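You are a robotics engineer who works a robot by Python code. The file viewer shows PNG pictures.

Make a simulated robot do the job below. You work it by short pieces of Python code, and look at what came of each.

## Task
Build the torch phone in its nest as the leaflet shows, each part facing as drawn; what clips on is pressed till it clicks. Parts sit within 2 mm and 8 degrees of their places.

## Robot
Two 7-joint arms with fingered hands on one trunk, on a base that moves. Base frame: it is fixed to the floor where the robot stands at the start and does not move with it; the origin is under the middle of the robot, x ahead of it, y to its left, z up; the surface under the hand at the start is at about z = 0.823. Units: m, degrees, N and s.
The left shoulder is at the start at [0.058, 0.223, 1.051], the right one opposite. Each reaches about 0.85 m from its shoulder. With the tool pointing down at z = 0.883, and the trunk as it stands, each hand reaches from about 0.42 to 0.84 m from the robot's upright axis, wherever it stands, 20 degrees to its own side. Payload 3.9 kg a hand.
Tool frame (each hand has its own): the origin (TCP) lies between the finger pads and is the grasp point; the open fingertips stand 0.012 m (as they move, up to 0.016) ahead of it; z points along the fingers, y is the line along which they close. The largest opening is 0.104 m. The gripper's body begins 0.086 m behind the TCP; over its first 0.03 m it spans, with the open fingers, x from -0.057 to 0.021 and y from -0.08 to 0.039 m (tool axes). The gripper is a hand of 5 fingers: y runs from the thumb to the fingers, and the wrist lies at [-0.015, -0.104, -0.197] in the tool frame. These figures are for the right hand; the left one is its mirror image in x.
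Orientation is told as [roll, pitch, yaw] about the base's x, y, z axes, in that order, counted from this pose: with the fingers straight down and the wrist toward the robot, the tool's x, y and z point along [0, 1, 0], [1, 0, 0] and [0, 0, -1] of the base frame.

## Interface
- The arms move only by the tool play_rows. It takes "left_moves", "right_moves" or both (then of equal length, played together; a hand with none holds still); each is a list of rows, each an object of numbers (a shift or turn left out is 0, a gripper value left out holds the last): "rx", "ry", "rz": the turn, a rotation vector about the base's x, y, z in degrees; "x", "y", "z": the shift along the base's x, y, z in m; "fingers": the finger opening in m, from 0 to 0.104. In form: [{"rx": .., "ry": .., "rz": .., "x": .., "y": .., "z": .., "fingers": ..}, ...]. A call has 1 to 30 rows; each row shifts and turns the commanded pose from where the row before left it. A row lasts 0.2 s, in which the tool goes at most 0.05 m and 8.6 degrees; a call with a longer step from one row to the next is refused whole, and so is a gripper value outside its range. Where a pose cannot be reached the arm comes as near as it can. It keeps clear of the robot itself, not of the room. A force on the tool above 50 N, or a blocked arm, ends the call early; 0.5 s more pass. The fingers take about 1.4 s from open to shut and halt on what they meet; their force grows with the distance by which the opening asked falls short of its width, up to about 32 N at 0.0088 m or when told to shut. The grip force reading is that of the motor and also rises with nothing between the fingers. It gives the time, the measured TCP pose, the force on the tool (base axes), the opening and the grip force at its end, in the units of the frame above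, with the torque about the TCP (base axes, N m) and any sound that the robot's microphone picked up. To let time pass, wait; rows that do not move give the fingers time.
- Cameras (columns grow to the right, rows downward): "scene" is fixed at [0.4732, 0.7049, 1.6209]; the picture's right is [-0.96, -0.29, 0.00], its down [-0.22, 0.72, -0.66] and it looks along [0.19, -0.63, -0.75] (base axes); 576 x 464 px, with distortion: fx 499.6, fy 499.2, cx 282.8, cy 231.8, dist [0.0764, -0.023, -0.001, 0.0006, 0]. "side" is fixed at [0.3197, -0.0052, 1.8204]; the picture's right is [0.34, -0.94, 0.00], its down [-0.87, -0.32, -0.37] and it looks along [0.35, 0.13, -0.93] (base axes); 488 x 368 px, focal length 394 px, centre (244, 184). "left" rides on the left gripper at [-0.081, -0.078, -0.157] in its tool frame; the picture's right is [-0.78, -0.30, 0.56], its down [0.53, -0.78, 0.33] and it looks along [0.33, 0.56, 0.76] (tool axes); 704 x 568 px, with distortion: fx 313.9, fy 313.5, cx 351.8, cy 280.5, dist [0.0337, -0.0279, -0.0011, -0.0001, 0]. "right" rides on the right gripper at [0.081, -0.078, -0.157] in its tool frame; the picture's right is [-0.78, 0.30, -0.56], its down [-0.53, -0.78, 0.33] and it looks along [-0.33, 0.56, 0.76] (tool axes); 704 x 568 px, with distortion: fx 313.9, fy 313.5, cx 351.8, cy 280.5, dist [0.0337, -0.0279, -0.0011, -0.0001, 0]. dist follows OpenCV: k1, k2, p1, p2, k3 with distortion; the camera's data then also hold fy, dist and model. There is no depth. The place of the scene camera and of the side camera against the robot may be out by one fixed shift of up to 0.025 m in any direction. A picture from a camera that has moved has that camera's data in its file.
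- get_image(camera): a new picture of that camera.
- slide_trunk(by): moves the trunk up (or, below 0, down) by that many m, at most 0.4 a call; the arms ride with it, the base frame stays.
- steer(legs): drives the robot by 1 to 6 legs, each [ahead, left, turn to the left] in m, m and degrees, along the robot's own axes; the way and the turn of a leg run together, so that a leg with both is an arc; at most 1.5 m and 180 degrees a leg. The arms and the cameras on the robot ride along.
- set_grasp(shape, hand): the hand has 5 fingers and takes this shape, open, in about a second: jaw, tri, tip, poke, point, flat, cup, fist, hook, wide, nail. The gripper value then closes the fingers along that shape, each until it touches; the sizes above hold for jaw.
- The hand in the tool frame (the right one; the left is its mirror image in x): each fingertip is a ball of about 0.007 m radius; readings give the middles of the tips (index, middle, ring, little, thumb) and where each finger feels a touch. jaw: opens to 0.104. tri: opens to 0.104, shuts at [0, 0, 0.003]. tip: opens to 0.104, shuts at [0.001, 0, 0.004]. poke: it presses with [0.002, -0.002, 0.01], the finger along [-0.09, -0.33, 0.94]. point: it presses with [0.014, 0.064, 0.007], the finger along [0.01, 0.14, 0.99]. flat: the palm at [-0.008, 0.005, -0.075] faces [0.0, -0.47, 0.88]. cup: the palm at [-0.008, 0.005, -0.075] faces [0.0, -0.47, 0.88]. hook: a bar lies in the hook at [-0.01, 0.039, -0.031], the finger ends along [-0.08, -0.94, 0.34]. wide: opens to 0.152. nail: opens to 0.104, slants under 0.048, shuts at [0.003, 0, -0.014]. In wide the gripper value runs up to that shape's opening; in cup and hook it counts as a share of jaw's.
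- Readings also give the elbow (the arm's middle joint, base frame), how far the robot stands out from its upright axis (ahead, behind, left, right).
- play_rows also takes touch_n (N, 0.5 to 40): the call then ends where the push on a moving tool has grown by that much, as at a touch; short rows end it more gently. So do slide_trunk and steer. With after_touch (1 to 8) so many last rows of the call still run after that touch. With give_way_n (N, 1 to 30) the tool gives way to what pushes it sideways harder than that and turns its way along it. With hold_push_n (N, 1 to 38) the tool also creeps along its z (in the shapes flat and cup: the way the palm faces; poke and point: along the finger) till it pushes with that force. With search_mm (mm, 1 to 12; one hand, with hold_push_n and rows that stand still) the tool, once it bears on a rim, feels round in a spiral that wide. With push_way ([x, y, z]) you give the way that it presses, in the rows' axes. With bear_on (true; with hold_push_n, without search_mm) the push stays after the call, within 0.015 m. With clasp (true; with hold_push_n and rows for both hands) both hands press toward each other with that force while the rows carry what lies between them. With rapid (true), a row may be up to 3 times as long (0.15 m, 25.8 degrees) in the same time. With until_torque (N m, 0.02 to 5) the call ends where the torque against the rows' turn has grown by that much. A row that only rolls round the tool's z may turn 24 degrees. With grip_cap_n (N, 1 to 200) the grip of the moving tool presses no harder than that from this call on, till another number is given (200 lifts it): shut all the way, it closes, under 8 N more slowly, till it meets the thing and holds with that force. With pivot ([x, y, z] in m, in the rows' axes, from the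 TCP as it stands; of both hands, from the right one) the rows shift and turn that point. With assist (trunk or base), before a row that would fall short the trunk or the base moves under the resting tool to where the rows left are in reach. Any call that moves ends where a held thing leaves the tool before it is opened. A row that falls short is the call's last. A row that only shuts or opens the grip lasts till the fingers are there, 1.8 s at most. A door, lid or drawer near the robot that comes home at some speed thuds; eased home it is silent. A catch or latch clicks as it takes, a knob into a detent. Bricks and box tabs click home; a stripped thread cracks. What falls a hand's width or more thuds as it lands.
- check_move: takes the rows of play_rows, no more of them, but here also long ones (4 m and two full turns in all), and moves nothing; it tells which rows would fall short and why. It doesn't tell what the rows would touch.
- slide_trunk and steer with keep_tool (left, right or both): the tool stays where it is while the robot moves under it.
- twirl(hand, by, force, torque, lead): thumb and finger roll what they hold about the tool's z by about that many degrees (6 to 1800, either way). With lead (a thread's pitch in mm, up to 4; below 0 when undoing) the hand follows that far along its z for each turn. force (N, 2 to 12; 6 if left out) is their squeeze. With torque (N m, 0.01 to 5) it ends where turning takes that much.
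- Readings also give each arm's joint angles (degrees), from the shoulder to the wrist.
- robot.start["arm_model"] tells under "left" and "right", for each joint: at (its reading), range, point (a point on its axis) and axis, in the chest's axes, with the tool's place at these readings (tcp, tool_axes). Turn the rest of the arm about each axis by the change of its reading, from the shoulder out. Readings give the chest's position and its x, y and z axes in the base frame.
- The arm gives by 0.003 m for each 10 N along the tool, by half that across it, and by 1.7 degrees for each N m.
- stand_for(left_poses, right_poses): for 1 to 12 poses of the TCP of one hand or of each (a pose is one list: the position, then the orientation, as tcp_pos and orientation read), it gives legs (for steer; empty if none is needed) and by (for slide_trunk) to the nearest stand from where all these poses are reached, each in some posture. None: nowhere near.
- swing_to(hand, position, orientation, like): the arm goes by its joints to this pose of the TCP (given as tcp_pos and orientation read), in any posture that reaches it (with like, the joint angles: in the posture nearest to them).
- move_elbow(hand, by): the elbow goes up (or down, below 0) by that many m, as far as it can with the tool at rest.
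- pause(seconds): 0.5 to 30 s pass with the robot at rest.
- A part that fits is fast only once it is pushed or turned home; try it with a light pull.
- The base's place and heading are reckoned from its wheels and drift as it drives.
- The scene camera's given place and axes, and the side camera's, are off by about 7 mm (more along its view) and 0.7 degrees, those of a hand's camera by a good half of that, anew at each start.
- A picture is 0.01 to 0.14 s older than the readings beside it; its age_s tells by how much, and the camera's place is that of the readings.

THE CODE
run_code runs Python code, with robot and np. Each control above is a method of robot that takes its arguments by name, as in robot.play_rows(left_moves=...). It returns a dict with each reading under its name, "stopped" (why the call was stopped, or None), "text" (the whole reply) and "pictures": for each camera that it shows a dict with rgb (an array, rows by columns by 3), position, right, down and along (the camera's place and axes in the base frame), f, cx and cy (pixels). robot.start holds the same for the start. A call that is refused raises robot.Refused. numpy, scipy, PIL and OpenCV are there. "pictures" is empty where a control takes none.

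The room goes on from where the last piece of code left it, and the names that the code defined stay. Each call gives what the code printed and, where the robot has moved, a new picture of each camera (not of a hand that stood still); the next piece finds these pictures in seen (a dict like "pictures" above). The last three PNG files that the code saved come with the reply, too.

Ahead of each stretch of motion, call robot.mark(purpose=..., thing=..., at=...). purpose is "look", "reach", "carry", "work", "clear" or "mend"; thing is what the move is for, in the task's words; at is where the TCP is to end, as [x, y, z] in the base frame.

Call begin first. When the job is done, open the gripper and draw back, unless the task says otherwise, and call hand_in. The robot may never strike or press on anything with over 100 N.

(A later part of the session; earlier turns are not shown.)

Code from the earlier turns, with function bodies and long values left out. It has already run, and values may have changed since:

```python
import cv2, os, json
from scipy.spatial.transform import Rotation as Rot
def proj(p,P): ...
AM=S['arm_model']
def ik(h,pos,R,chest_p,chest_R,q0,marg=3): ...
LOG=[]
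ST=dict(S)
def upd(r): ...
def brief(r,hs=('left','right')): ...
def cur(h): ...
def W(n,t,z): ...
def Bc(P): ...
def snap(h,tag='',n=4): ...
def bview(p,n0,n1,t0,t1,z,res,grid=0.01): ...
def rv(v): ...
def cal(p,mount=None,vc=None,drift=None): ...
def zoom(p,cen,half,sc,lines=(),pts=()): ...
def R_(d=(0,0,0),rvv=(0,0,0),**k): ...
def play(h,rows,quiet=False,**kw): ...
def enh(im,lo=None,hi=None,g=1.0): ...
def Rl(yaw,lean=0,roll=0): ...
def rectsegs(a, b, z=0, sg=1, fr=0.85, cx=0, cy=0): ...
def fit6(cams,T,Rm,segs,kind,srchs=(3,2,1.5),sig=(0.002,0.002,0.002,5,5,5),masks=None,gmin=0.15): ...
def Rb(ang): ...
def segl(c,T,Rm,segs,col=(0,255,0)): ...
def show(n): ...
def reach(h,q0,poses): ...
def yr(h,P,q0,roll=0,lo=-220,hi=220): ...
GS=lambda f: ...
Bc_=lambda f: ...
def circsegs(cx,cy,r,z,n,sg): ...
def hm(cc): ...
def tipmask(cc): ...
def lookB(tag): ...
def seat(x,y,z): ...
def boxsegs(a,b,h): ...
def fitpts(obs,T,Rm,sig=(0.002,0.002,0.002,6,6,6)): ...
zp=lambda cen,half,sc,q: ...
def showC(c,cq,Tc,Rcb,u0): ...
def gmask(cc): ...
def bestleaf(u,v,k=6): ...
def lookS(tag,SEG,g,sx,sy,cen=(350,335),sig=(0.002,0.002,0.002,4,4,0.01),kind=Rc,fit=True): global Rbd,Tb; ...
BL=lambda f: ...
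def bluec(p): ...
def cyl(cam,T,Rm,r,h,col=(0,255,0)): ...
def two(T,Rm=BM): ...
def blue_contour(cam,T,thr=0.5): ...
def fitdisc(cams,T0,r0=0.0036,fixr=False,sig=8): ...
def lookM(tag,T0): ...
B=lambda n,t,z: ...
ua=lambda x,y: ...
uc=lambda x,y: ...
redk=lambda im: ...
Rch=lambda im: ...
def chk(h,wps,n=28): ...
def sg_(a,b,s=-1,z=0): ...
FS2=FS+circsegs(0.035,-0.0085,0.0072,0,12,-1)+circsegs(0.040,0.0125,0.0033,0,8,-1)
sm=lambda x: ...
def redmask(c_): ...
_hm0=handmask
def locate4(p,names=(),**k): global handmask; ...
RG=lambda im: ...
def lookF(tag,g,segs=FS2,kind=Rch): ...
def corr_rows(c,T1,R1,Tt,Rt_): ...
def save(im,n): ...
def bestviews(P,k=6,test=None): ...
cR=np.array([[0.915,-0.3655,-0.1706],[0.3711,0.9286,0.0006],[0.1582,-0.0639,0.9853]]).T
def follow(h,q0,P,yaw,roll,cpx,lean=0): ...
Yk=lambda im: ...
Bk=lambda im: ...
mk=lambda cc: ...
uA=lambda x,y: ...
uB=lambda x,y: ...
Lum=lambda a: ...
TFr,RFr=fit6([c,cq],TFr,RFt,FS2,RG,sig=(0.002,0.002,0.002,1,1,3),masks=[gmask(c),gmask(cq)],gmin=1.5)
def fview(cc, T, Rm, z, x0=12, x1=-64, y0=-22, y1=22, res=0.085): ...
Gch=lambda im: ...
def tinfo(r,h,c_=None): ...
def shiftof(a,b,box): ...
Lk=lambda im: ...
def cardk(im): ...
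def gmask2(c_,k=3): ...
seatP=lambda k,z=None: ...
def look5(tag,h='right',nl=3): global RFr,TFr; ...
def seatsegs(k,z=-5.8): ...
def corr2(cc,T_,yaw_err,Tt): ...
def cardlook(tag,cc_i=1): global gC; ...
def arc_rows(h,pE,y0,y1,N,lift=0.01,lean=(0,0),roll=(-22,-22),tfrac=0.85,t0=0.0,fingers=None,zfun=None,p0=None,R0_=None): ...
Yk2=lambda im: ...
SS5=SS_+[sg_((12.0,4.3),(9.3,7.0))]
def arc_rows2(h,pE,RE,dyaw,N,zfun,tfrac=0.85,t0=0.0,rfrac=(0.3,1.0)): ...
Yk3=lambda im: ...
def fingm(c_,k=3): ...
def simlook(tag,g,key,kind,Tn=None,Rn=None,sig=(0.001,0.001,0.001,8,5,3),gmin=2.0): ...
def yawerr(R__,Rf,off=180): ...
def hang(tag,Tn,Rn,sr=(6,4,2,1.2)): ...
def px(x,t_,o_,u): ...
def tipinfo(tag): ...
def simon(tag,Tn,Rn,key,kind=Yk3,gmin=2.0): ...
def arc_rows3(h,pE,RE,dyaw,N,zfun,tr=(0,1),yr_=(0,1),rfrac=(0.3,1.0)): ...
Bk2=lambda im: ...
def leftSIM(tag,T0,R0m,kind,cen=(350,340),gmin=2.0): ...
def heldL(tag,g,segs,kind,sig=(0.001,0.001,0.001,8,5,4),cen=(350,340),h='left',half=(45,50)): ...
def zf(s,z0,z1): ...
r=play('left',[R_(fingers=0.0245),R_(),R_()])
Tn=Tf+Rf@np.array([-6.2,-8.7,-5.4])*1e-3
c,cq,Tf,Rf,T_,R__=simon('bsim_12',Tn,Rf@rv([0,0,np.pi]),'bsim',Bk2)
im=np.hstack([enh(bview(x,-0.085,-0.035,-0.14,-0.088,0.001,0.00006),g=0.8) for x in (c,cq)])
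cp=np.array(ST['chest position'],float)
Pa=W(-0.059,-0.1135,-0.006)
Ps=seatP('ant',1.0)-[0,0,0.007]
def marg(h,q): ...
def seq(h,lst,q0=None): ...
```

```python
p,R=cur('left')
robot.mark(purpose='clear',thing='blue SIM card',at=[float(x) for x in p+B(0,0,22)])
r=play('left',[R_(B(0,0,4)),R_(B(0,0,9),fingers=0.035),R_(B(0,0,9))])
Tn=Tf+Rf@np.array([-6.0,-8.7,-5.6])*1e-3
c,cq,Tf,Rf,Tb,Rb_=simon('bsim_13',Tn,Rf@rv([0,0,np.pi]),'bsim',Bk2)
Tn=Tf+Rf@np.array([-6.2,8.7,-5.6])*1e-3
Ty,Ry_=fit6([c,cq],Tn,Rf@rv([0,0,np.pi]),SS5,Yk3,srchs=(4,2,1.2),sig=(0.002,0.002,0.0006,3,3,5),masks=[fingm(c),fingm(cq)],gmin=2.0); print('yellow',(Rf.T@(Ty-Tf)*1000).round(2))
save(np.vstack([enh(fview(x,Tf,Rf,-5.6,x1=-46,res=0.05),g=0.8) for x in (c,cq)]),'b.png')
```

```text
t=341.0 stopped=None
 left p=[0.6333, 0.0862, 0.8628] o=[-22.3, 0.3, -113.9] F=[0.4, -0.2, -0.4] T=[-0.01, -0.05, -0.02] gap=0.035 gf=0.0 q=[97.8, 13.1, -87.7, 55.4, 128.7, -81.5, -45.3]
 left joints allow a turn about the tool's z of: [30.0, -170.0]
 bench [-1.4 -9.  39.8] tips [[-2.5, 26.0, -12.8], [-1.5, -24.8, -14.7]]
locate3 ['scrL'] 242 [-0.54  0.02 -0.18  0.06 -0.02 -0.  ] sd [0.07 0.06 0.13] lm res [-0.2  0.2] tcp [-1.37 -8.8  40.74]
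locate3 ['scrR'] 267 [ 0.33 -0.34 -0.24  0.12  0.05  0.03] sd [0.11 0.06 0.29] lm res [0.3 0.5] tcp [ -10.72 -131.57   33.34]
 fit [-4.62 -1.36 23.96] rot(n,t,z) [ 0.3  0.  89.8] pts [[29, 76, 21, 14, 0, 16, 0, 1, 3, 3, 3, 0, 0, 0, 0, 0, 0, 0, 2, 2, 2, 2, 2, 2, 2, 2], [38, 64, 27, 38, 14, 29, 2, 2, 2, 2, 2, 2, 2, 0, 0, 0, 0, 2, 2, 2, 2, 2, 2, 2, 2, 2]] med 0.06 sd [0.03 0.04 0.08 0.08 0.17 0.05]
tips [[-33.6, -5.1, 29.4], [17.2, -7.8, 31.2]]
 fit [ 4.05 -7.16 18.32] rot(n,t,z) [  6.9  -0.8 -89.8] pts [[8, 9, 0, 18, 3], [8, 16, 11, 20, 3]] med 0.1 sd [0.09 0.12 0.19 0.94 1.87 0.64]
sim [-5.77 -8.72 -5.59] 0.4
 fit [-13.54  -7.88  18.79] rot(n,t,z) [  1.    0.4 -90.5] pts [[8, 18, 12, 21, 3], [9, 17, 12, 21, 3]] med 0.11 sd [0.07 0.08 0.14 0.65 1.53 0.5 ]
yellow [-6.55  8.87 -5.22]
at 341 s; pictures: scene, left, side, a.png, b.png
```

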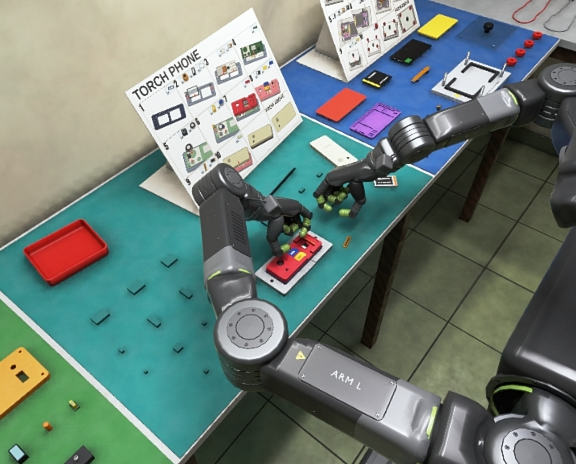

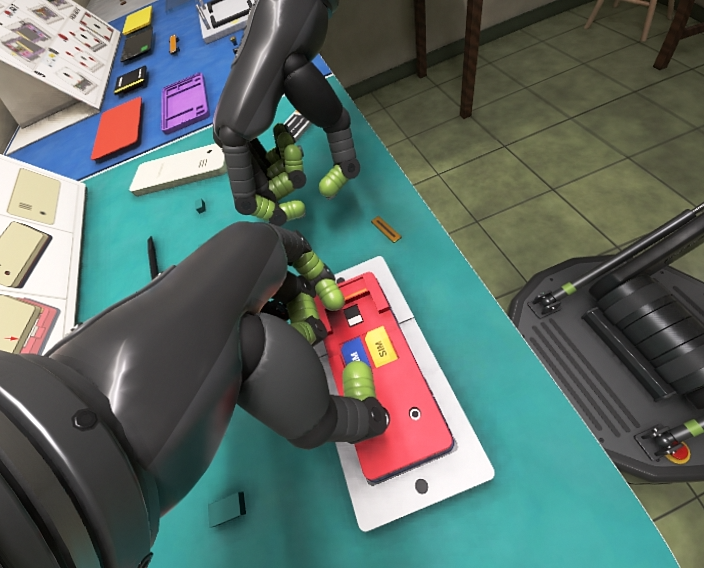

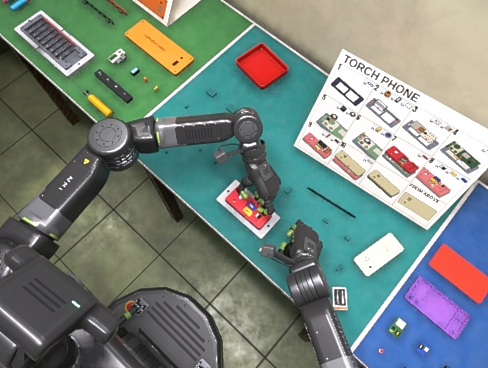

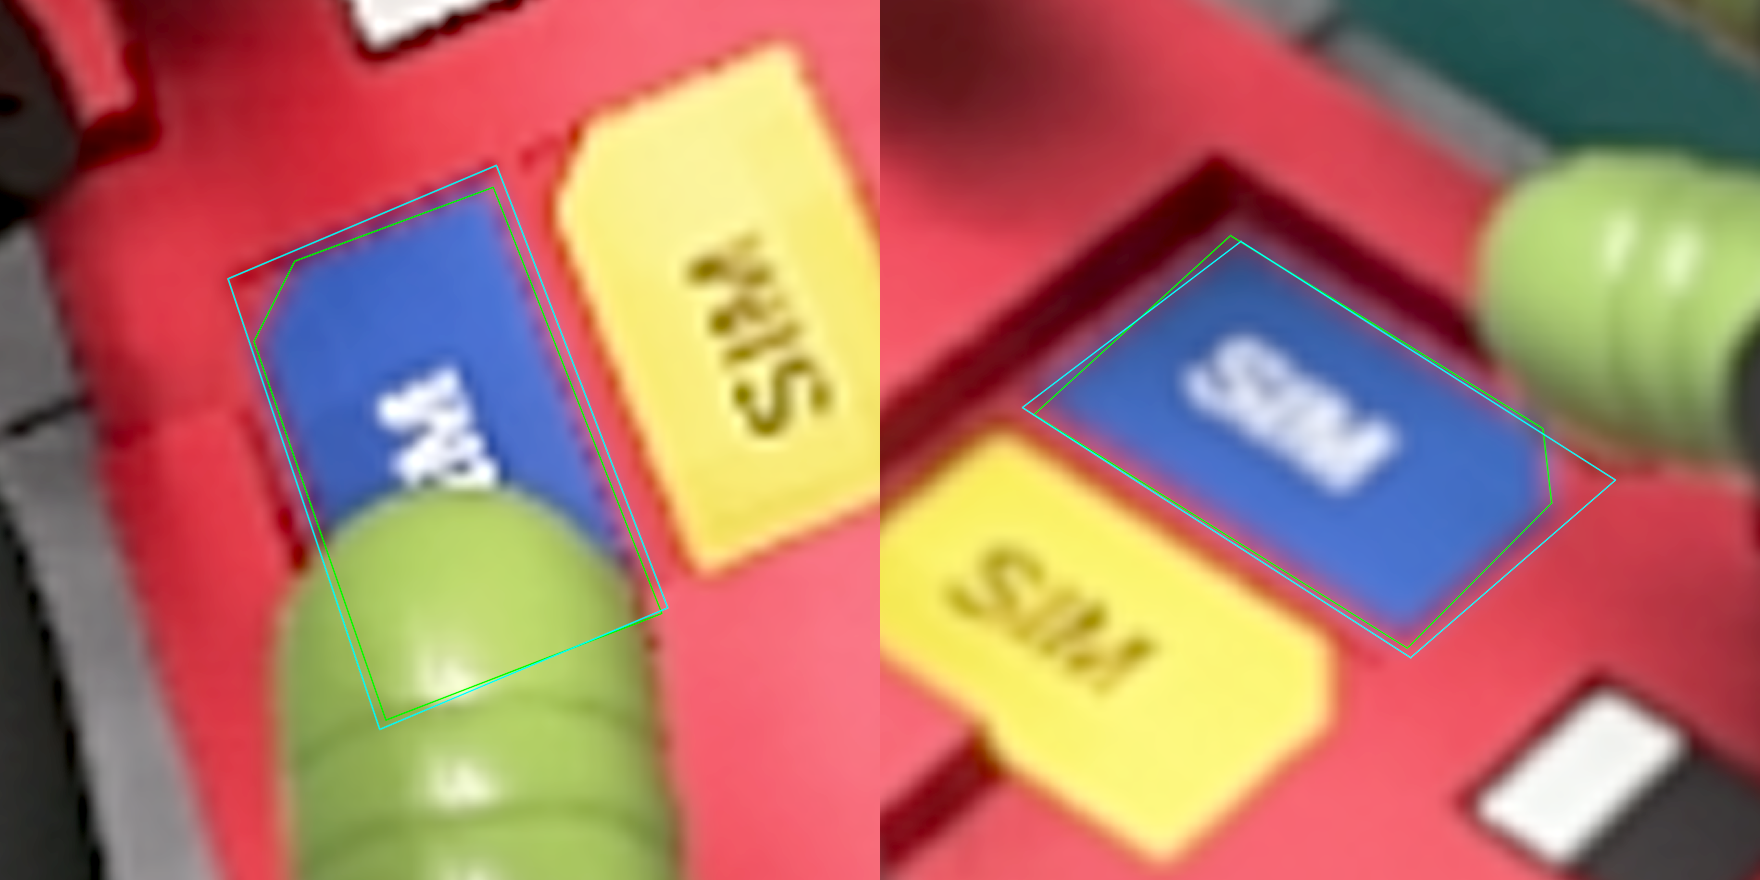

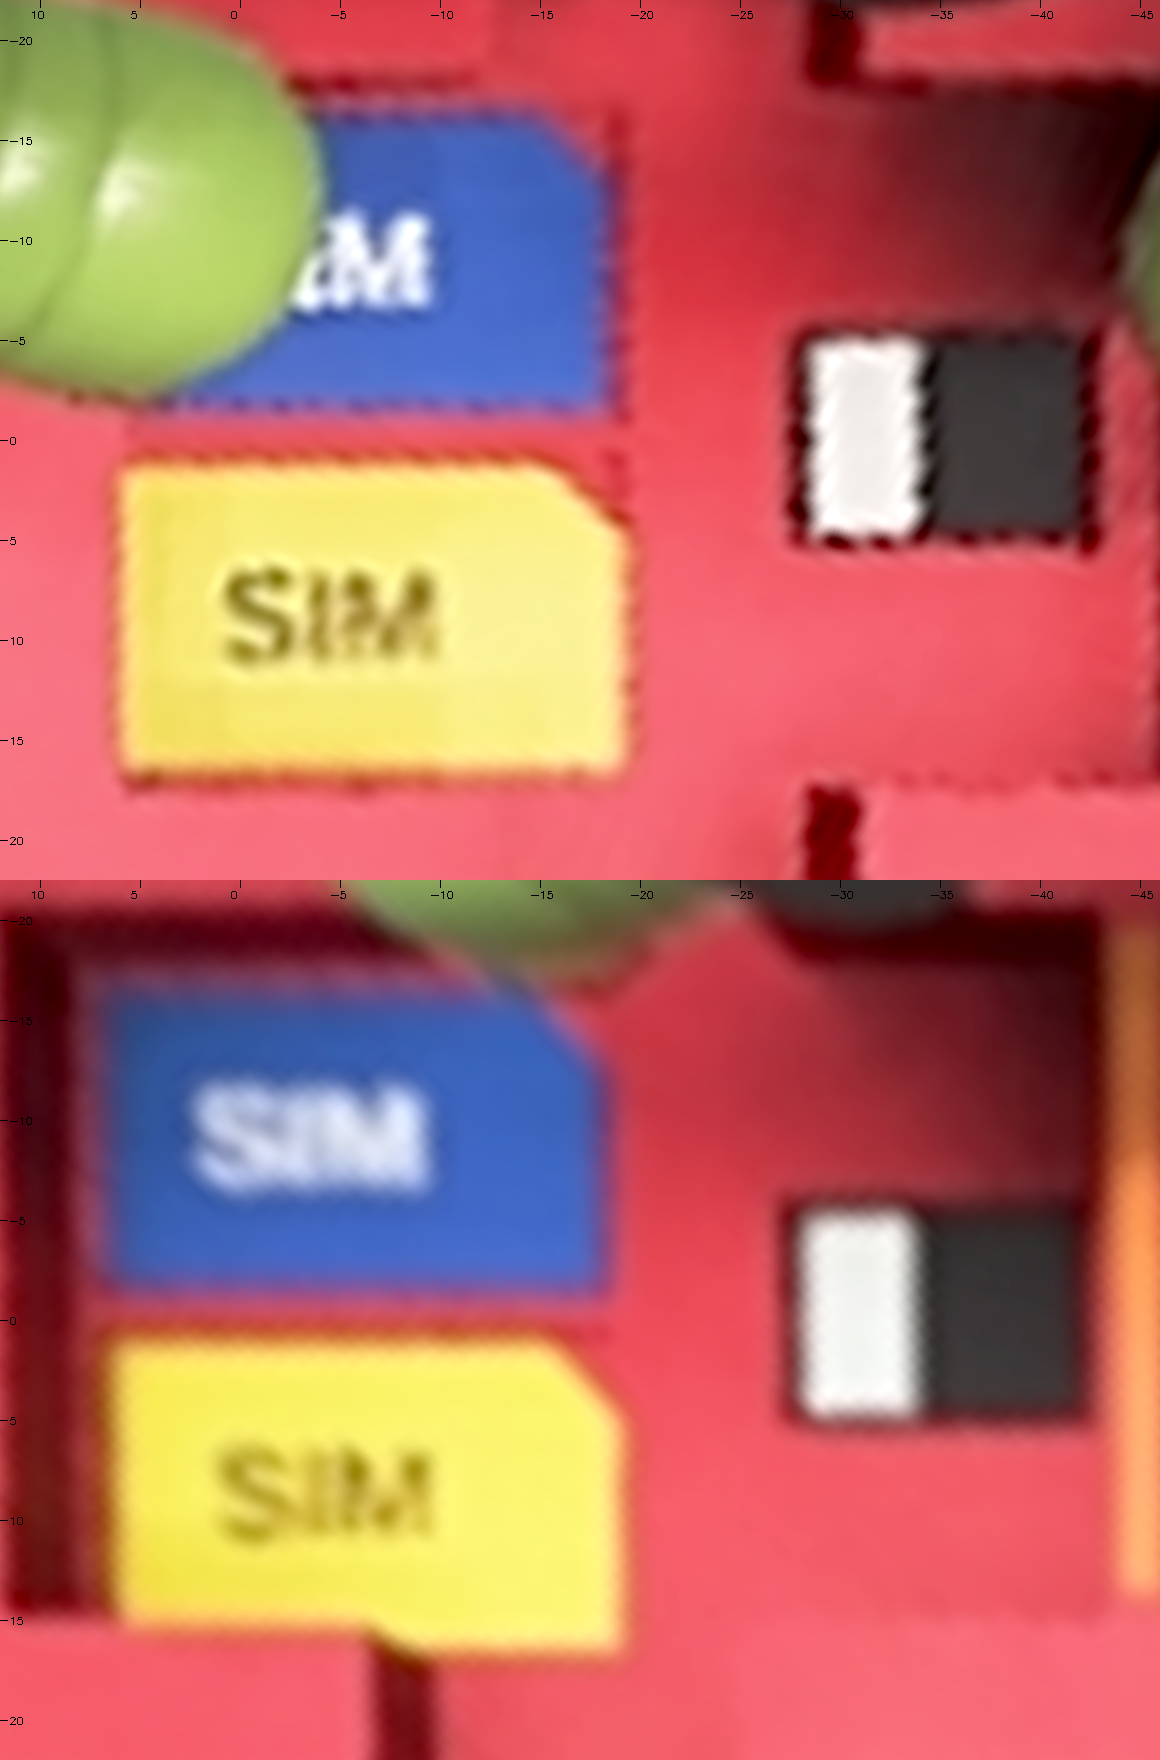

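```python
def avgcam(cc,h,n=10):
    p=snap(h,'avg',n=n); LOG.pop(); d=dict(cc); d['rgb']=p['rgb']; return d
ca,cqa=avgcam(c,'left'),avgcam(cq,'right')
def prof(cc,P0,d,nrm,L,f,w=2.0):
    # profile across an edge, averaged along it; P0,d,nrm in frame mm
    s=np.linspace(-w,w,81); u=np.linspace(-L/2,L/2,15)
    P=np.array(P0)[None,None]+s[:,None,None]*np.array(nrm)[None,None]+u[None,:,None]*np.array(d)[None,None]
    uv=proj(cc,Tf+(P.reshape(-1,3)*1e-3)@Rf.T).reshape(81,15,2).astype(np.float32)
    im=cv2.remap(cc['rgb'].astype(np.float32),uv[...,0],uv[...,1],cv2.INTER_CUBIC).mean(1)
    v=f(im); a,b=v[:8].mean(),v[-8:].mean(); m=(a+b)/2
    i=np.where((v[:-1]-m)*(v[1:]-m)<=0)[0]
    return round(float(np.mean([s[k]+(m-v[k])/(v[k+1]-v[k])*(s[1]-s[0]) for k in i])),2) if len(i) else None
fb=lambda im:(im[:,2]-im[:,0])/(im[:,2]+im[:,0]); fy=lambda im:im[:,1]/im[:,0]
for nm,cc in (('L',ca),('R',cqa)):
    print(nm,'blue right end x at y=-11,-7.5,-4',[round(-18.3+prof(cc,(-18.3,y,-5.6),(0,1,0),(1,0,0),3,fb),2) for y in (-11,-7.5,-4)])
    print(nm,'blue near edge y at x=3..-16',[round(-1.3+(prof(cc,(x,-1.3,-5.6),(1,0,0),(0,1,0),4,fb,1.5) or 0),2) for x in (3,-2,-7,-11,-15)])
    print(nm,'blue far edge y at x=3..-12',[round(-16.3+(prof(cc,(x,-16.3,-5.6),(1,0,0),(0,1,0),4,fb,1.5) or 0),2) for x in (3,-2,-7,-12)])
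    print(nm,'blue left end x',[round(6.6+(prof(cc,(6.6,y,-5.6),(0,1,0),(1,0,0),3,fb,1.5) or 0),2) for y in (-13.5,-9,-4)])
    print(nm,'yel right end x',[round(-19.1+prof(cc,(-19.1,y,-5.6),(0,1,0),(1,0,0),3,fy),2) for y in (6.5,10,14)])
    print(nm,'yel far edge y',[round(1.1+prof(cc,(x,1.1,-5.6),(1,0,0),(0,1,0),4,fy,1.5),2) for x in (3,-2,-7,-12)])
    print(nm,'yel left end x',[round(6.1+(prof(cc,(6.1,y,-5.6),(0,1,0),(1,0,0),3,fy,1.5) or 0),2) for y in (4,8,12)])
    v=Rf.T@(Tf+Rf@np.array([-0.006,-0.0087,-0.0056])-cc['position']); print(nm,'shift per mm of height',(v[:2]/-v[2]).round(2))
```

```text
L blue right end x at y=-11,-7.5,-4 [-18.46, -18.4, -18.4]
L blue near edge y at x=3..-16 [-1.29, -1.46, -1.45, -1.42, -1.42]
L blue far edge y at x=3..-12 [-16.14, -16.99, -16.39, -16.37]
L blue left end x [7.01, 7.74, 6.09]
L yel right end x [-19.13, -19.15, -19.13]
L yel far edge y [1.34, 1.29, 1.28, 1.3]
L yel left end x [5.95, 5.94, 5.95]
L shift per mm of height [-0.38 -0.1 ]
R blue right end x at y=-11,-7.5,-4 [-18.16, -18.2, -18.24]
R blue near edge y at x=3..-16 [-1.36, -1.36, -1.36, -1.33, -1.33]
R blue far edge y at x=3..-12 [-16.4, -16.39, -16.37, -16.32]
R blue left end x [6.74, 6.71, 6.67]
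R yel right end x [-18.96, -18.95, -19.01]
R yel far edge y [1.07, 1.13, 1.15, 1.14]
R yel left end x [6.5, 6.4, 6.37]
R shift per mm of height [ 0.62 -0.51]
at 341 s; pictures: none, as the robot has not moved
```

```python
Pb=W(-0.024,-0.330,0.025)
for roll in (22,10,0):
    print('roll',roll); q=seq('right',[(Pb,Rl(-48,0,roll)),(Pb-[0,0,0.031],Rl(-48,0,roll)),(seatP('bat',-5.8)-[0,0,0.006],Rl(0,0,roll))])
bv=bestviews(W(-0.024,-0.330,0.005),k=8,test=lambda a:((a.max(2)<70).sum() if (a.min(2)>170).sum()>20 else 0)); print(bv)
ims=[enh(bview(cal(LOG[b[1]]),-0.07,0.025,-0.378,-0.283,0.005,0.00016),g=0.9) for b in bv[:6]]
save(np.vstack([np.hstack(ims[:3]),np.hstack(ims[3:6])]),'a.png')
```

```text
roll 22
right [ -24. -330.   25.] e 0.0 [ 105.   75. -101.  126. -134.   75.  -64.] 18.0
right [ -24. -330.   -6.] e 0.0 [ 101.   74. -103.  126. -139.   72.  -61.] 18.0
right [ -5. -20.  12.] e 0.0 [ 102.   35. -100.  113. -130.   59.  -80.] 31.0
roll 10
right [ -24. -330.   25.] e 0.0 [ 110.   67. -103.  122. -127.   86.  -70.] 22.0
right [ -24. -330.   -6.] e 0.0 [ 106.   66. -105.  121. -131.   83.  -67.] 23.0
right [ -5. -20.  12.] e 0.0 [ 105.   28. -101.  110. -126.   70.  -85.] 34.0
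roll 0
right [ -24. -330.   25.] e 0.0 [ 112.   60. -106.  117. -123.   93.  -74.] 22.0
right [ -24. -330.   -6.] e 0.0 [ 109.   60. -108.  116. -126.   90.  -72.] 25.0
right [ -5. -20.  12.] e 0.0 [ 107.   22. -102.  107. -123.   78.  -88.] 37.0
[(0.63, 67, 'l44', True), (0.63, 65, 'mic16', True), (0.63, 64, 'mic15', True), (0.63, 63, 'mic14', True), (0.63, 62, 'mic13', True), (0.6, 242, 'bsim_8', True), (0.59, 252, 'bsim_13', True), (0.59, 250, 'bsim_12', True)]
at 341 s; pictures: a.png
```

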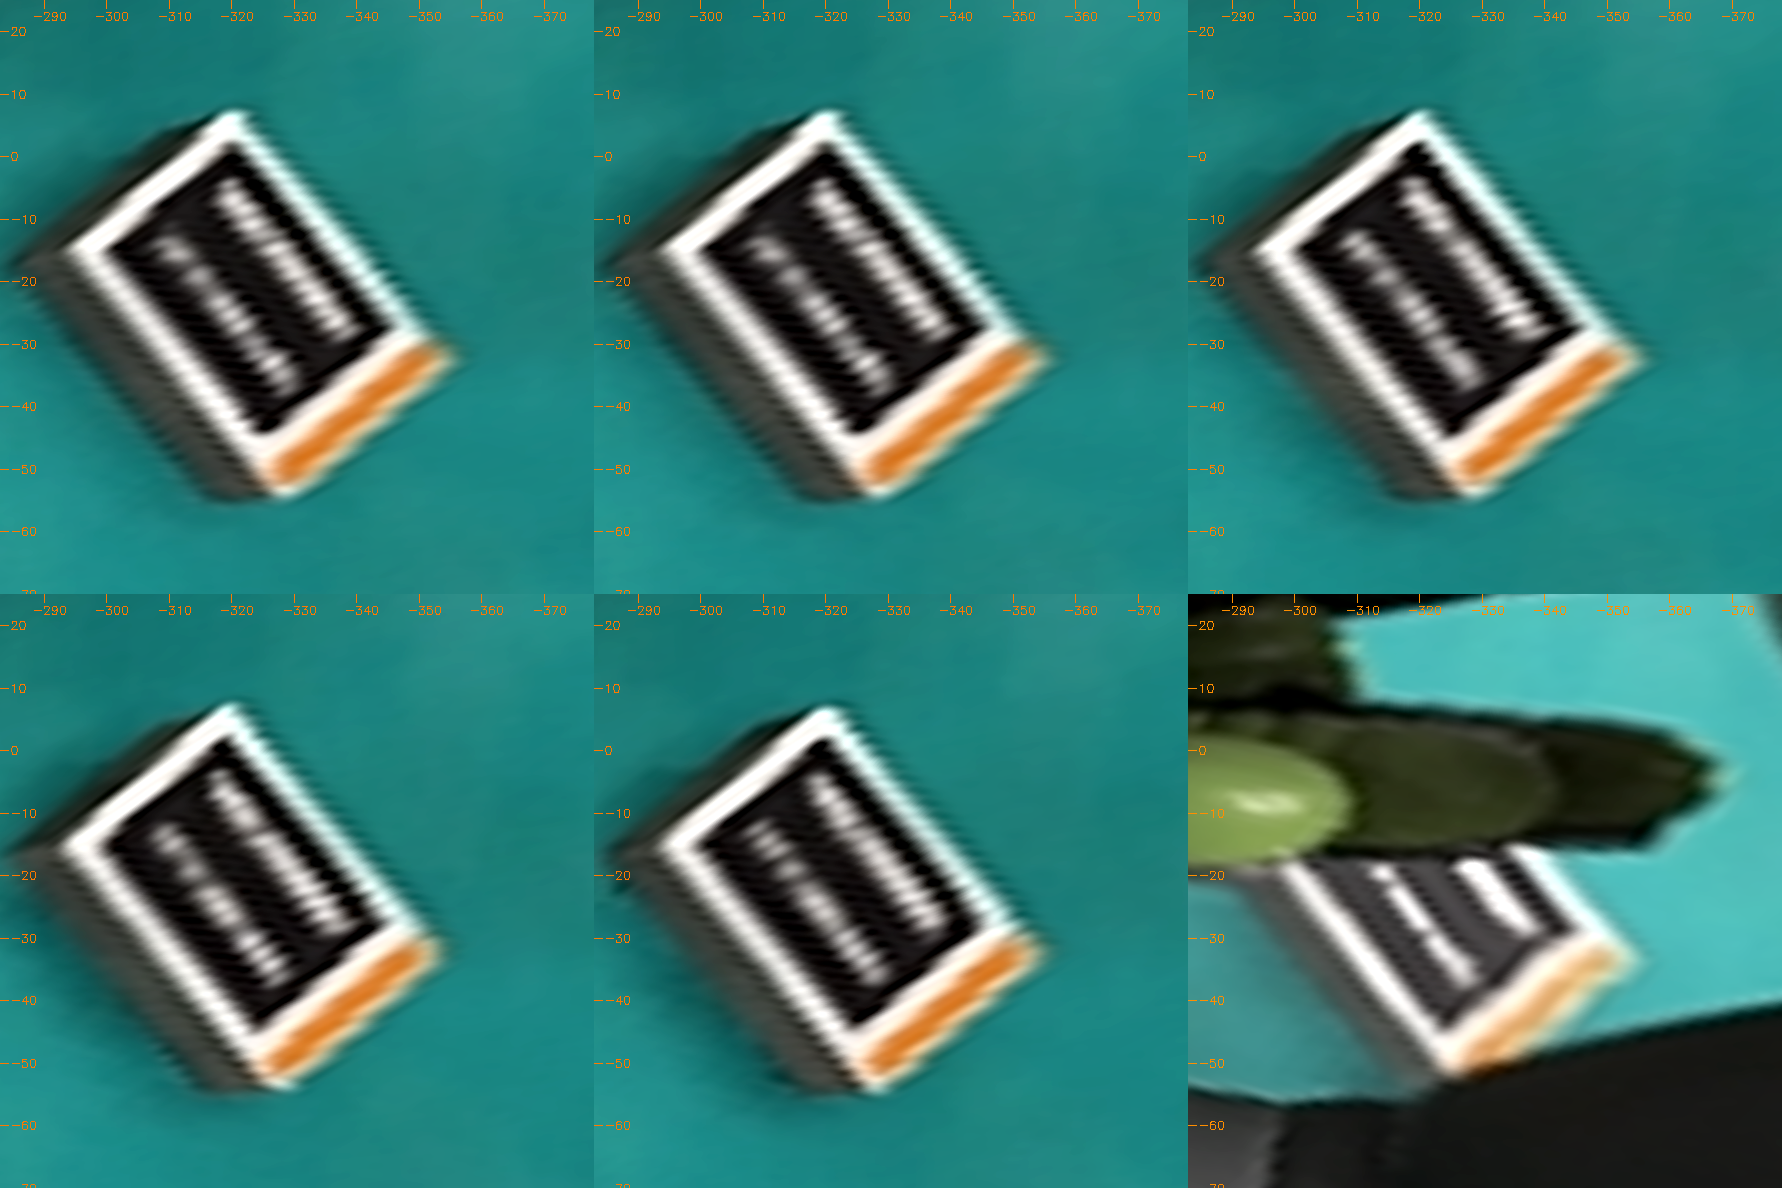

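```python
A0=W(-0.059,-0.1125,0.0012); RA0=Rb(-75.5)
def linesegs(a=0.011,b=0.0009): return [(np.array([a,b,0]),np.array([-a,b,0]),1),(np.array([-a,-b,0]),np.array([a,-b,0]),1)]
for a,b in ((16.75,4.3),(17,4.4),(17,4.5)):
    AS=rectsegs(a*1e-3,b*1e-3,0,1,0.75)
    for cams in ([cqa],[ca,cqa]):
        TA,RA=fit6(cams,A0,RA0,AS+linesegs(),Rch,srchs=(3,1.5,1.0),sig=(0.002,0.002,0.001 if len(cams)>1 else 0.00001,0.05,0.05,3),masks=[np.zeros((568,704),bool)]*len(cams),gmin=1.0)
save(np.hstack([enh(zoom(x,proj(x,TA),(hw,hw),440/hw,segl(x,TA,RA,AS+linesegs())),g=0.9)[:880,:880] for x,hw in ((ca,22),(cqa,36))]),'a.png')
def prof2(cc,T,Rm,P0,d,nrm,L,f,w=2.0):
    s=np.linspace(-w,w,81); u=np.linspace(-L/2,L/2,15)
    P=np.array(P0)[None,None]+s[:,None,None]*np.array(nrm)[None,None]+u[None,:,None]*np.array(d)[None,None]
    uv=proj(cc,T+(P.reshape(-1,3)*1e-3)@Rm.T).reshape(81,15,2).astype(np.float32)
    im=cv2.remap(cc['rgb'].astype(np.float32),uv[...,0],uv[...,1],cv2.INTER_CUBIC).mean(1)
    v=f(im); a,b=v[:8].mean(),v[-8:].mean(); m=(a+b)/2
    i=np.where((v[:-1]-m)*(v[1:]-m)<=0)[0]
    return round(float(np.mean([s[k]+(m-v[k])/(v[k+1]-v[k])*(s[1]-s[0]) for k in i])),2) if len(i) else np.nan
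fr=lambda im: im[:,0]
for nm,cc in (('L',ca),('R',cqa)):
    print(nm,'ends',[s*17+prof2(cc,TA,RA,(s*17,0,0),(0,1,0),(1,0,0),6,fr) for s in (1,-1)],'sides',[s*4.4+prof2(cc,TA,RA,(0,s*4.4,0),(1,0,0),(0,1,0),24,fr) for s in (1,-1)],'line ends',[s*12.5+prof2(cc,TA,RA,(s*12.5,0,0),(0,1,0),(1,0,0),0.6,fr) for s in (1,-1)])
```

```text
fit [ -59.02 -112.74    1.2 ] rot(n,t,z) [ -0.    0.  -75.3] pts [[7, 27, 7, 28, 24, 24]] med 0.09 sd [0.05 0.11 0.02 0.1  0.1  0.33]
 fit [ -59.17 -112.76    2.07] rot(n,t,z) [ -0.    0.  -75.3] pts [[4, 15, 4, 15, 13, 13], [7, 27, 7, 28, 24, 24]] med 0.13 sd [0.05 0.1  0.21 0.1  0.1  0.33]
 fit [ -59.02 -112.7     1.2 ] rot(n,t,z) [ -0.   -0.  -75.3] pts [[8, 28, 8, 28, 24, 24]] med 0.19 sd [0.07 0.17 0.02 0.1  0.1  0.45]
 fit [ -59.17 -112.69    2.1 ] rot(n,t,z) [ -0.    0.  -75.4] pts [[4, 15, 4, 15, 13, 13], [8, 28, 8, 28, 24, 24]] med 0.23 sd [0.08 0.22 0.24 0.1  0.1  0.44]
 fit [ -58.99 -112.7     1.2 ] rot(n,t,z) [ -0.   -0.  -75.3] pts [[8, 28, 8, 28, 24, 24]] med 0.24 sd [0.07 0.17 0.02 0.1  0.1  0.53]
 fit [ -59.16 -112.69    2.1 ] rot(n,t,z) [ -0.    0.  -75.4] pts [[4, 15, 5, 15, 13, 13], [8, 28, 8, 29, 24, 24]] med 0.26 sd [0.08 0.21 0.25 0.1  0.1  0.49]
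L ends [16.64, -16.84] sides [3.8300000000000005, -4.12] line ends [12.97, -12.94]
R ends [16.81, -16.69] sides [4.180000000000001, -4.28] line ends [12.82, -12.57]
at 341 s; pictures: a.png
```

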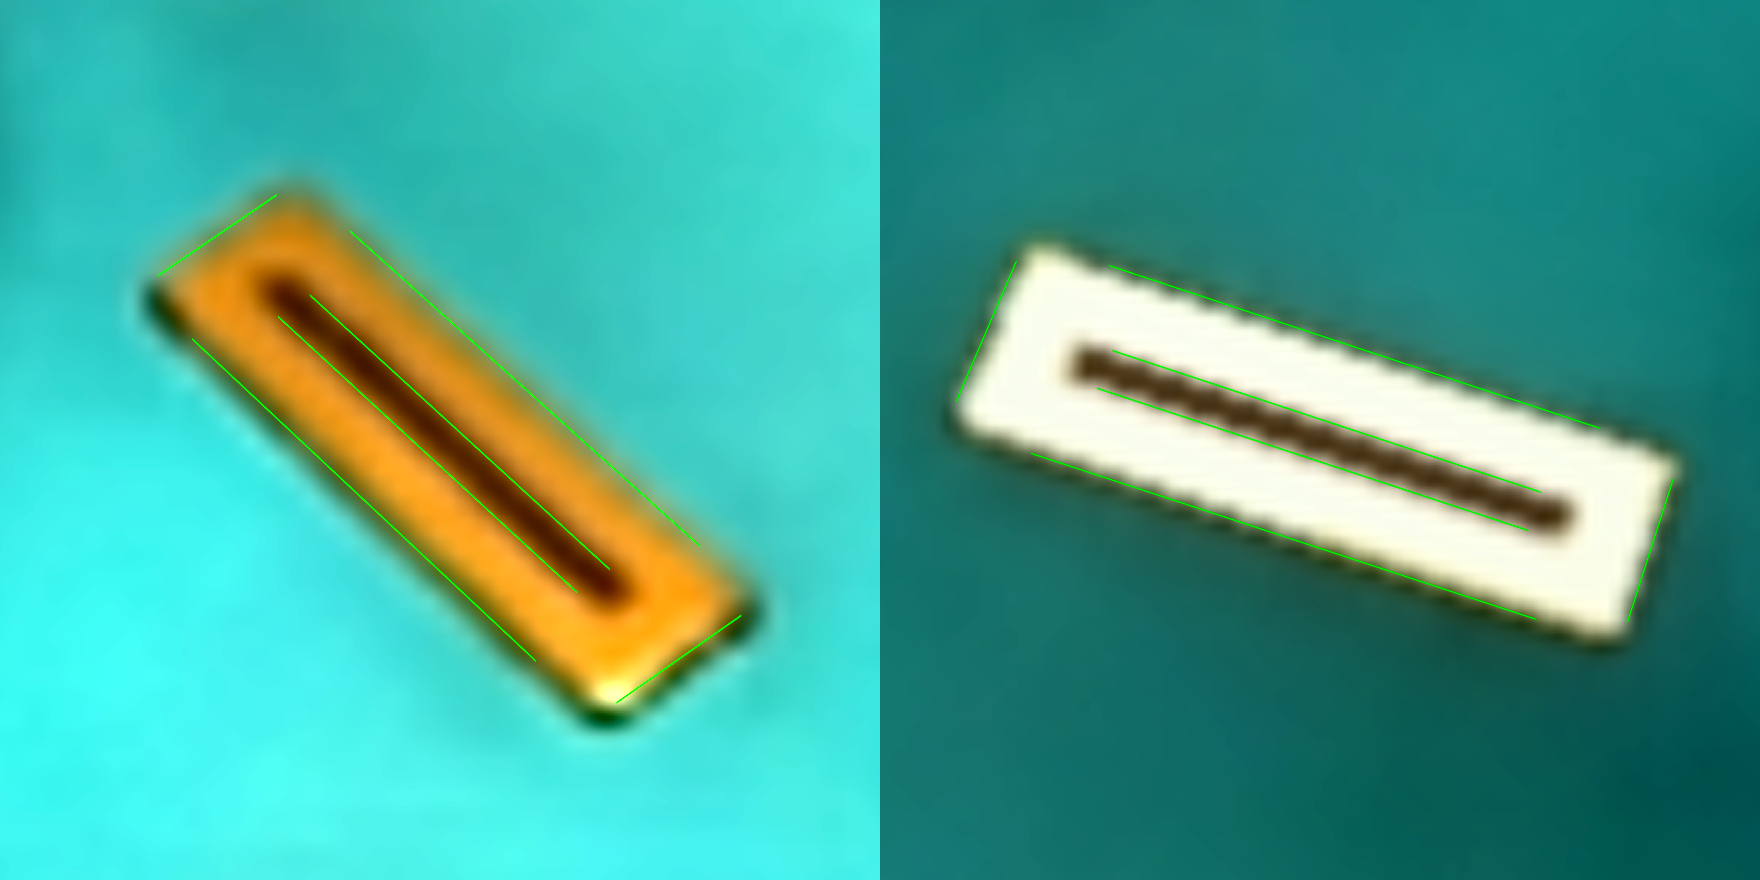

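```python
AS=rectsegs(16.75e-3,4.15e-3,0,1,0.75); AS2=AS+linesegs()
RgA=Rl(-75.3,0.5,-22); PA=TA.copy(); PA=W(Bc(TA)[0],Bc(TA)[1],0.0)-RgA@np.array([1.1,-0.8,-7.2])*1e-3; print(Bc(PA)*1000)
RgBat=Rl(-49,0,8); PBh=W(-0.0235,-0.325,0.036)
robot.mark(purpose='reach',thing='battery',at=[float(x) for x in PBh])
r=upd(robot.set_grasp(shape='tip',hand='right')); brief(r,('right',)); print(r['right_fingertips'])
N=11
rowsR=arc_rows3('right',PBh,RgBat,-61,N,lambda s,z0,z1:z0+(z1-z0)*s+0.006*np.sin(np.pi*s),rfrac=(0,1))
rowsL=arc_rows3('left',PA+[0,0,0.010],RgA,16,N,lambda s,z0,z1:z0+(z1-z0)*sm(np.clip((s-0.55)/0.45,0,1)),tr=(0.08,0.9),rfrac=(0,1))
for x in rowsR: x['fingers']=0.052
for x in rowsL: x['fingers']=0.035
print(robot.check_move(left_moves=rowsL,right_moves=rowsR)['text'][:900])
```

```text
[ -62.535  -114.4644   -6.2564]
t=341.9 stopped=None
 right p=[0.5785, -0.0227, 0.8567] o=[22.0, -0.1, -10.4] F=[0.0, 0.3, 0.5] T=[0.03, 0.0, -0.02] gap=0.0976 gf=0.0 q=[106.3, 56.5, -101.1, 115.1, -108.9, 44.6, -116.5]
[[-0.0004, 0.0569, 0.0028], [-0.0088, -0.0037, -0.0471], [-0.0253, -0.0072, -0.056], [-0.0373, -0.0089, -0.062], [0.001, -0.0578, 0.0017]]
max step 6.8 0.026
max step 1.7 0.02
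every row is in reach
left fingertips at the last pose, as now bent (base frame): [[0.536, -0.012, 0.841], [0.563, 0.014, 0.868], [0.581, 0.014, 0.87], [0.594, 0.013, 0.872], [0.544, 0.037, 0.843]]
right fingertips at the last pose, as now bent (base frame): [[0.509, -0.252, 0.856], [0.475, -0.198, 0.904], [0.458, -0.2, 0.91], [0.445, -0.203, 0.915], [0.473, -0.141, 0.856]]
at 342 s; pictures: scene, right, side
```

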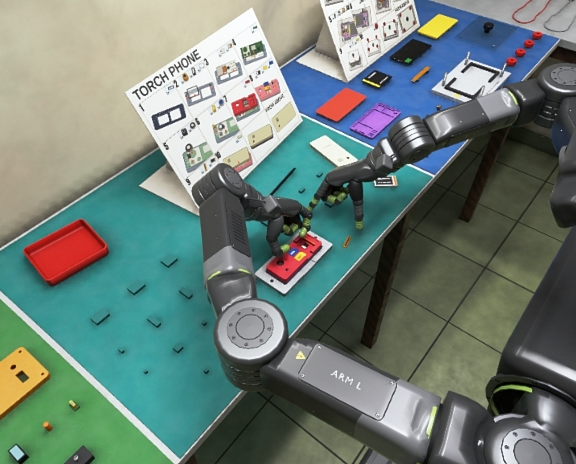

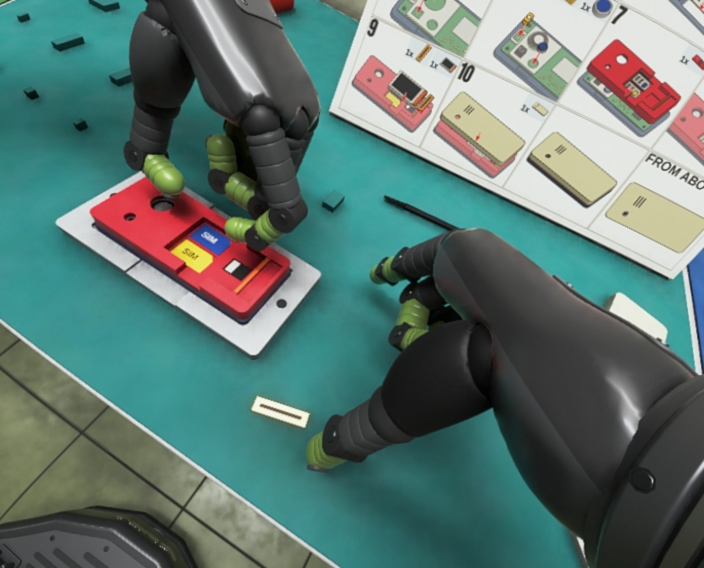

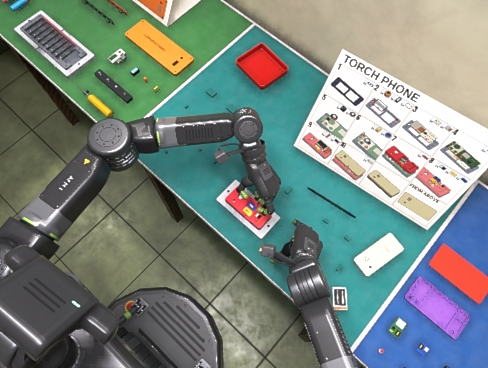

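```python
robot.mark(purpose='reach',thing='antenna strip (left hand), battery (right hand)',at=[float(x) for x in PA])
r=upd(robot.play_rows(left_moves=rowsL,right_moves=rowsR)); brief(r)
def leftANT(tag,T0,R0m,names=(),sig=(0.003,0.003,0.00002,0.05,0.05,3)):
    p=snap('left',tag,n=4); c=cal(p)
    print('tcp reading',(Bc(cur('left')[0])*1000).round(2),'pic',(Bc(c['tpos'])*1000).round(2))
    T1,R1=fit6([c],T0,R0m,AS2,Rch,srchs=(4,2,1.2),sig=sig,masks=[fingm(c)&(c['rgb'][...,0]>70)],gmin=1.0)
    tipsL=np.array(ST['left_fingertips']); print('tips',[(R1.T@(c['tpos']+c['tR']@t-T1)*1000).round(1) for t in tipsL[[0,4]]],'corner mid',(R1.T@(c['tpos']+c['tR']@np.array([1.1,-0.8,-7.2])*1e-3-T1)*1000).round(2))
    save(enh(zoom(c,(350,340),(50,55),9,segl(c,T1,R1,AS2)),g=0.9),'a.png'); return c,T1,R1
c,T1,R1=leftANT('ant1',TA,RA)
```

```text
t=345.4 stopped=None
 left p=[0.536, 0.0125, 0.8258] o=[-21.8, -0.7, -97.7] F=[-0.8, 0.6, 0.7] T=[0.01, 0.0, 0.02] gap=0.0352 gf=0.0 q=[96.9, 12.8, -94.7, 78.4, 119.0, -51.8, -15.1]
 right p=[0.4918, -0.1957, 0.8578] o=[7.9, 0.2, -71.5] F=[0.2, -0.2, -0.2] T=[0.0, -0.01, -0.01] gap=0.0521 gf=0.0 q=[109.9, 64.9, -101.8, 120.8, -125.1, 89.3, -70.6]
 left joints allow a turn about the tool's z of: [60.0, -110.0] | right joints allow a turn about the tool's z of: [270.0, -70.0]
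tcp reading [ -63.05 -114.33    2.8 ] pic [ -62.92 -112.94    3.85]
 fit [ -60.19 -112.94    2.1 ] rot(n,t,z) [ -0.    0.  -75.5] pts [[0, 0, 0, 3, 21, 22]] med 0.11 sd [1.54 5.92 0.04 0.1  0.1  0.62]
tips [array([25.1, -0.1, 14.9]), array([-25.7,   1.3,  15.7])] corner mid [-1.58  1.04  8.02]
at 345 s; pictures: scene, right, left, side, a.png
```

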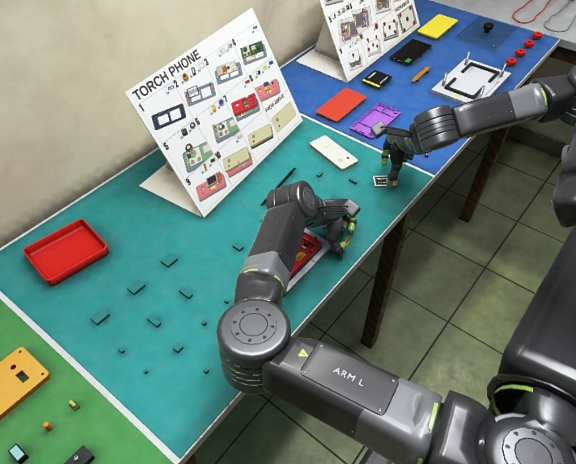

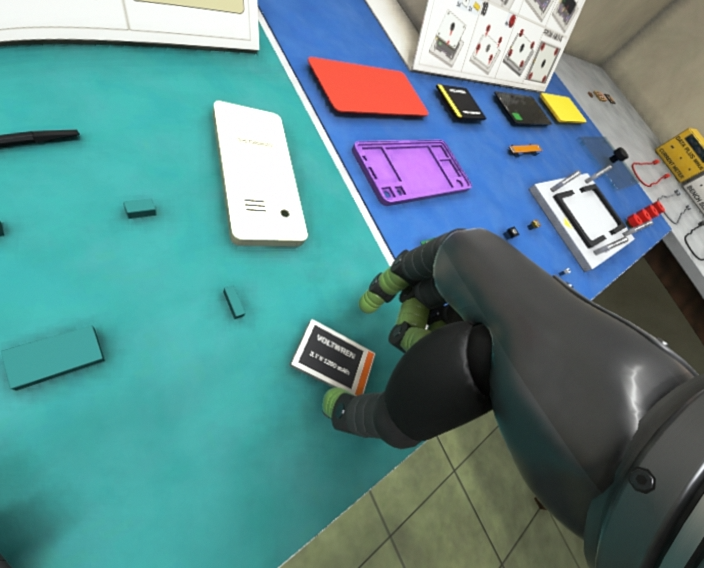

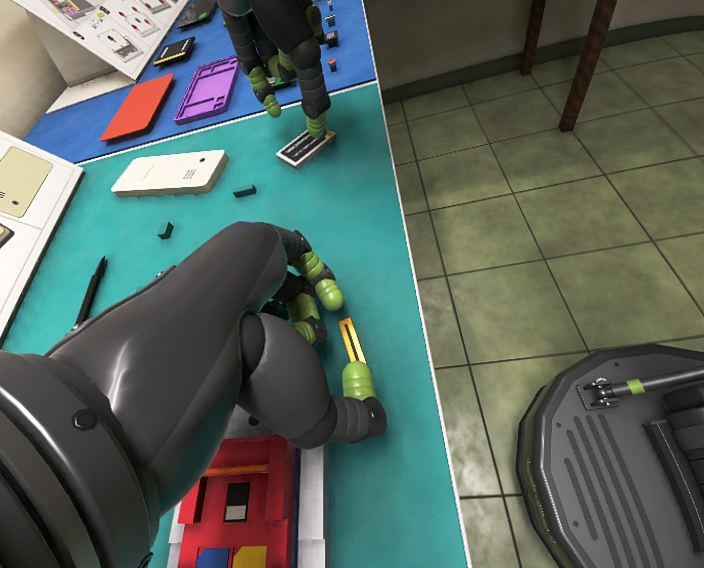

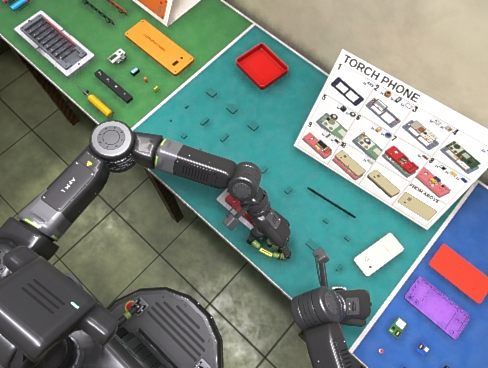

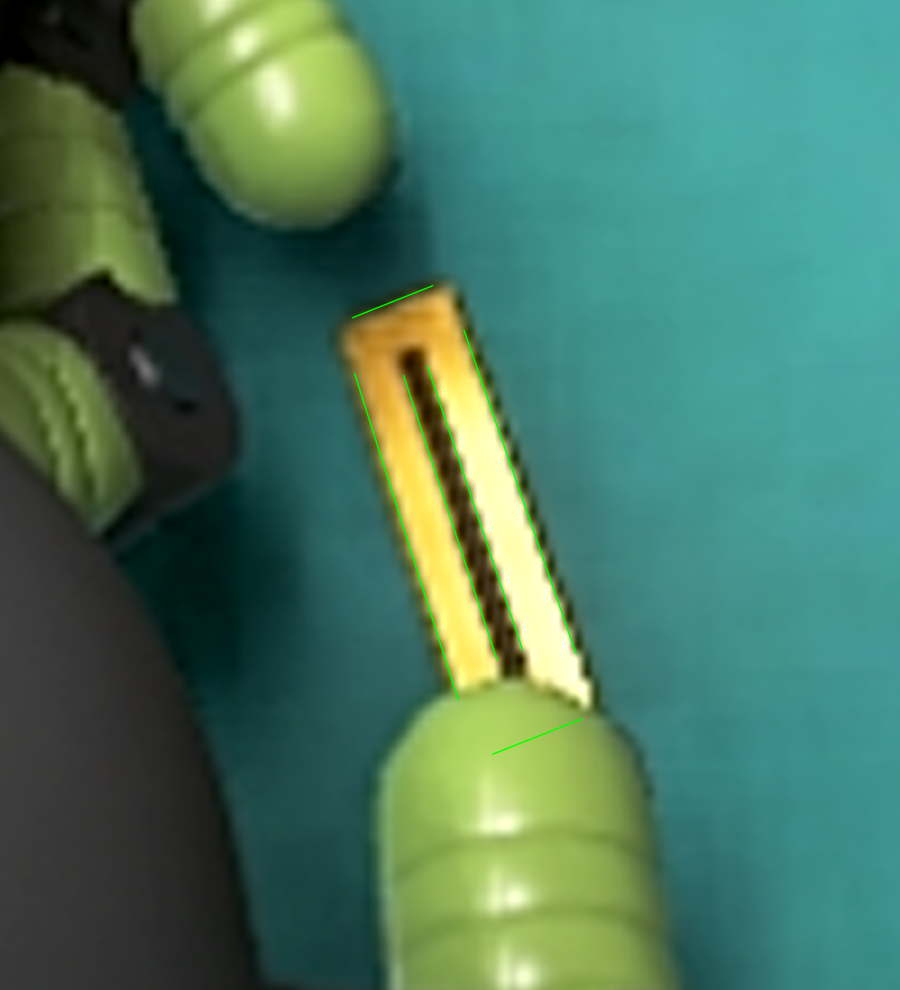

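```python
def leftANT(tag,T0,R0m,sig=(0.003,0.003,0.00002,0.05,0.05,3),c=None):
    if c is None: c=cal(snap('left',tag,n=4))
    print('tcp reading',(Bc(cur('left')[0])*1000).round(2),'pic',(Bc(c['tpos'])*1000).round(2))
    T1,R1=fit6([c],T0,R0m,AS2,Rch,srchs=(3,2,1.2),sig=sig,masks=[gmask(c)],gmin=1.0)
    tipsL=np.array(ST['left_fingertips']); print('tips',[(R1.T@(c['tpos']+c['tR']@t-T1)*1000).round(1) for t in tipsL[[0,4]]],'corner mid',(R1.T@(c['tpos']+c['tR']@np.array([1.1,-0.8,-7.2])*1e-3-T1)*1000).round(2))
    save(enh(zoom(c,(350,340),(50,55),9,segl(c,T1,R1,AS2)),g=0.9),'a.png'); return c,T1,R1
c,T1,R1=leftANT('',T1,R1,c=c)
Tf,Rf=fit6([c],TFr,RFr,FS2,RG,sig=(0.002,0.002,0.0001,0.1,0.1,1),masks=[gmask(c)|_hm0(c)],gmin=1.5)
save(np.vstack([enh(fview(c,Tf,Rf,0,x0=0,x1=-66,y0=-28,y1=28,res=0.07),g=0.6),enh(fview(cqa,TFr,RFr,0,x0=0,x1=-66,y0=-28,y1=28,res=0.07),g=0.8)]),'b.png')
```

```text
tcp reading [ -63.05 -114.33    2.8 ] pic [ -62.92 -112.94    3.85]
 fit [ -60.32 -112.51    2.1 ] rot(n,t,z) [ -0.    0.  -75.5] pts [[6, 21, 0, 25, 21, 21]] med 0.13 sd [0.08 0.22 0.04 0.1  0.1  0.45]
tips [array([25.6, -0.1, 14.9]), array([-25.2,   1.3,  15.7])] corner mid [-1.13  1.06  8.02]
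 fit [-5.33 -1.1  23.23] rot(n,t,z) [ 0.4 -0.  89.9] pts [[0, 0, 16, 28, 15, 0, 0, 0, 0, 0, 0, 0, 0, 0, 0, 0, 0, 0, 0, 0, 0, 0, 0, 0, 0, 0]] med 0.04 sd [0.4  0.1  0.54 0.2  0.23 0.45]
at 345 s; pictures: a.png, b.png
```

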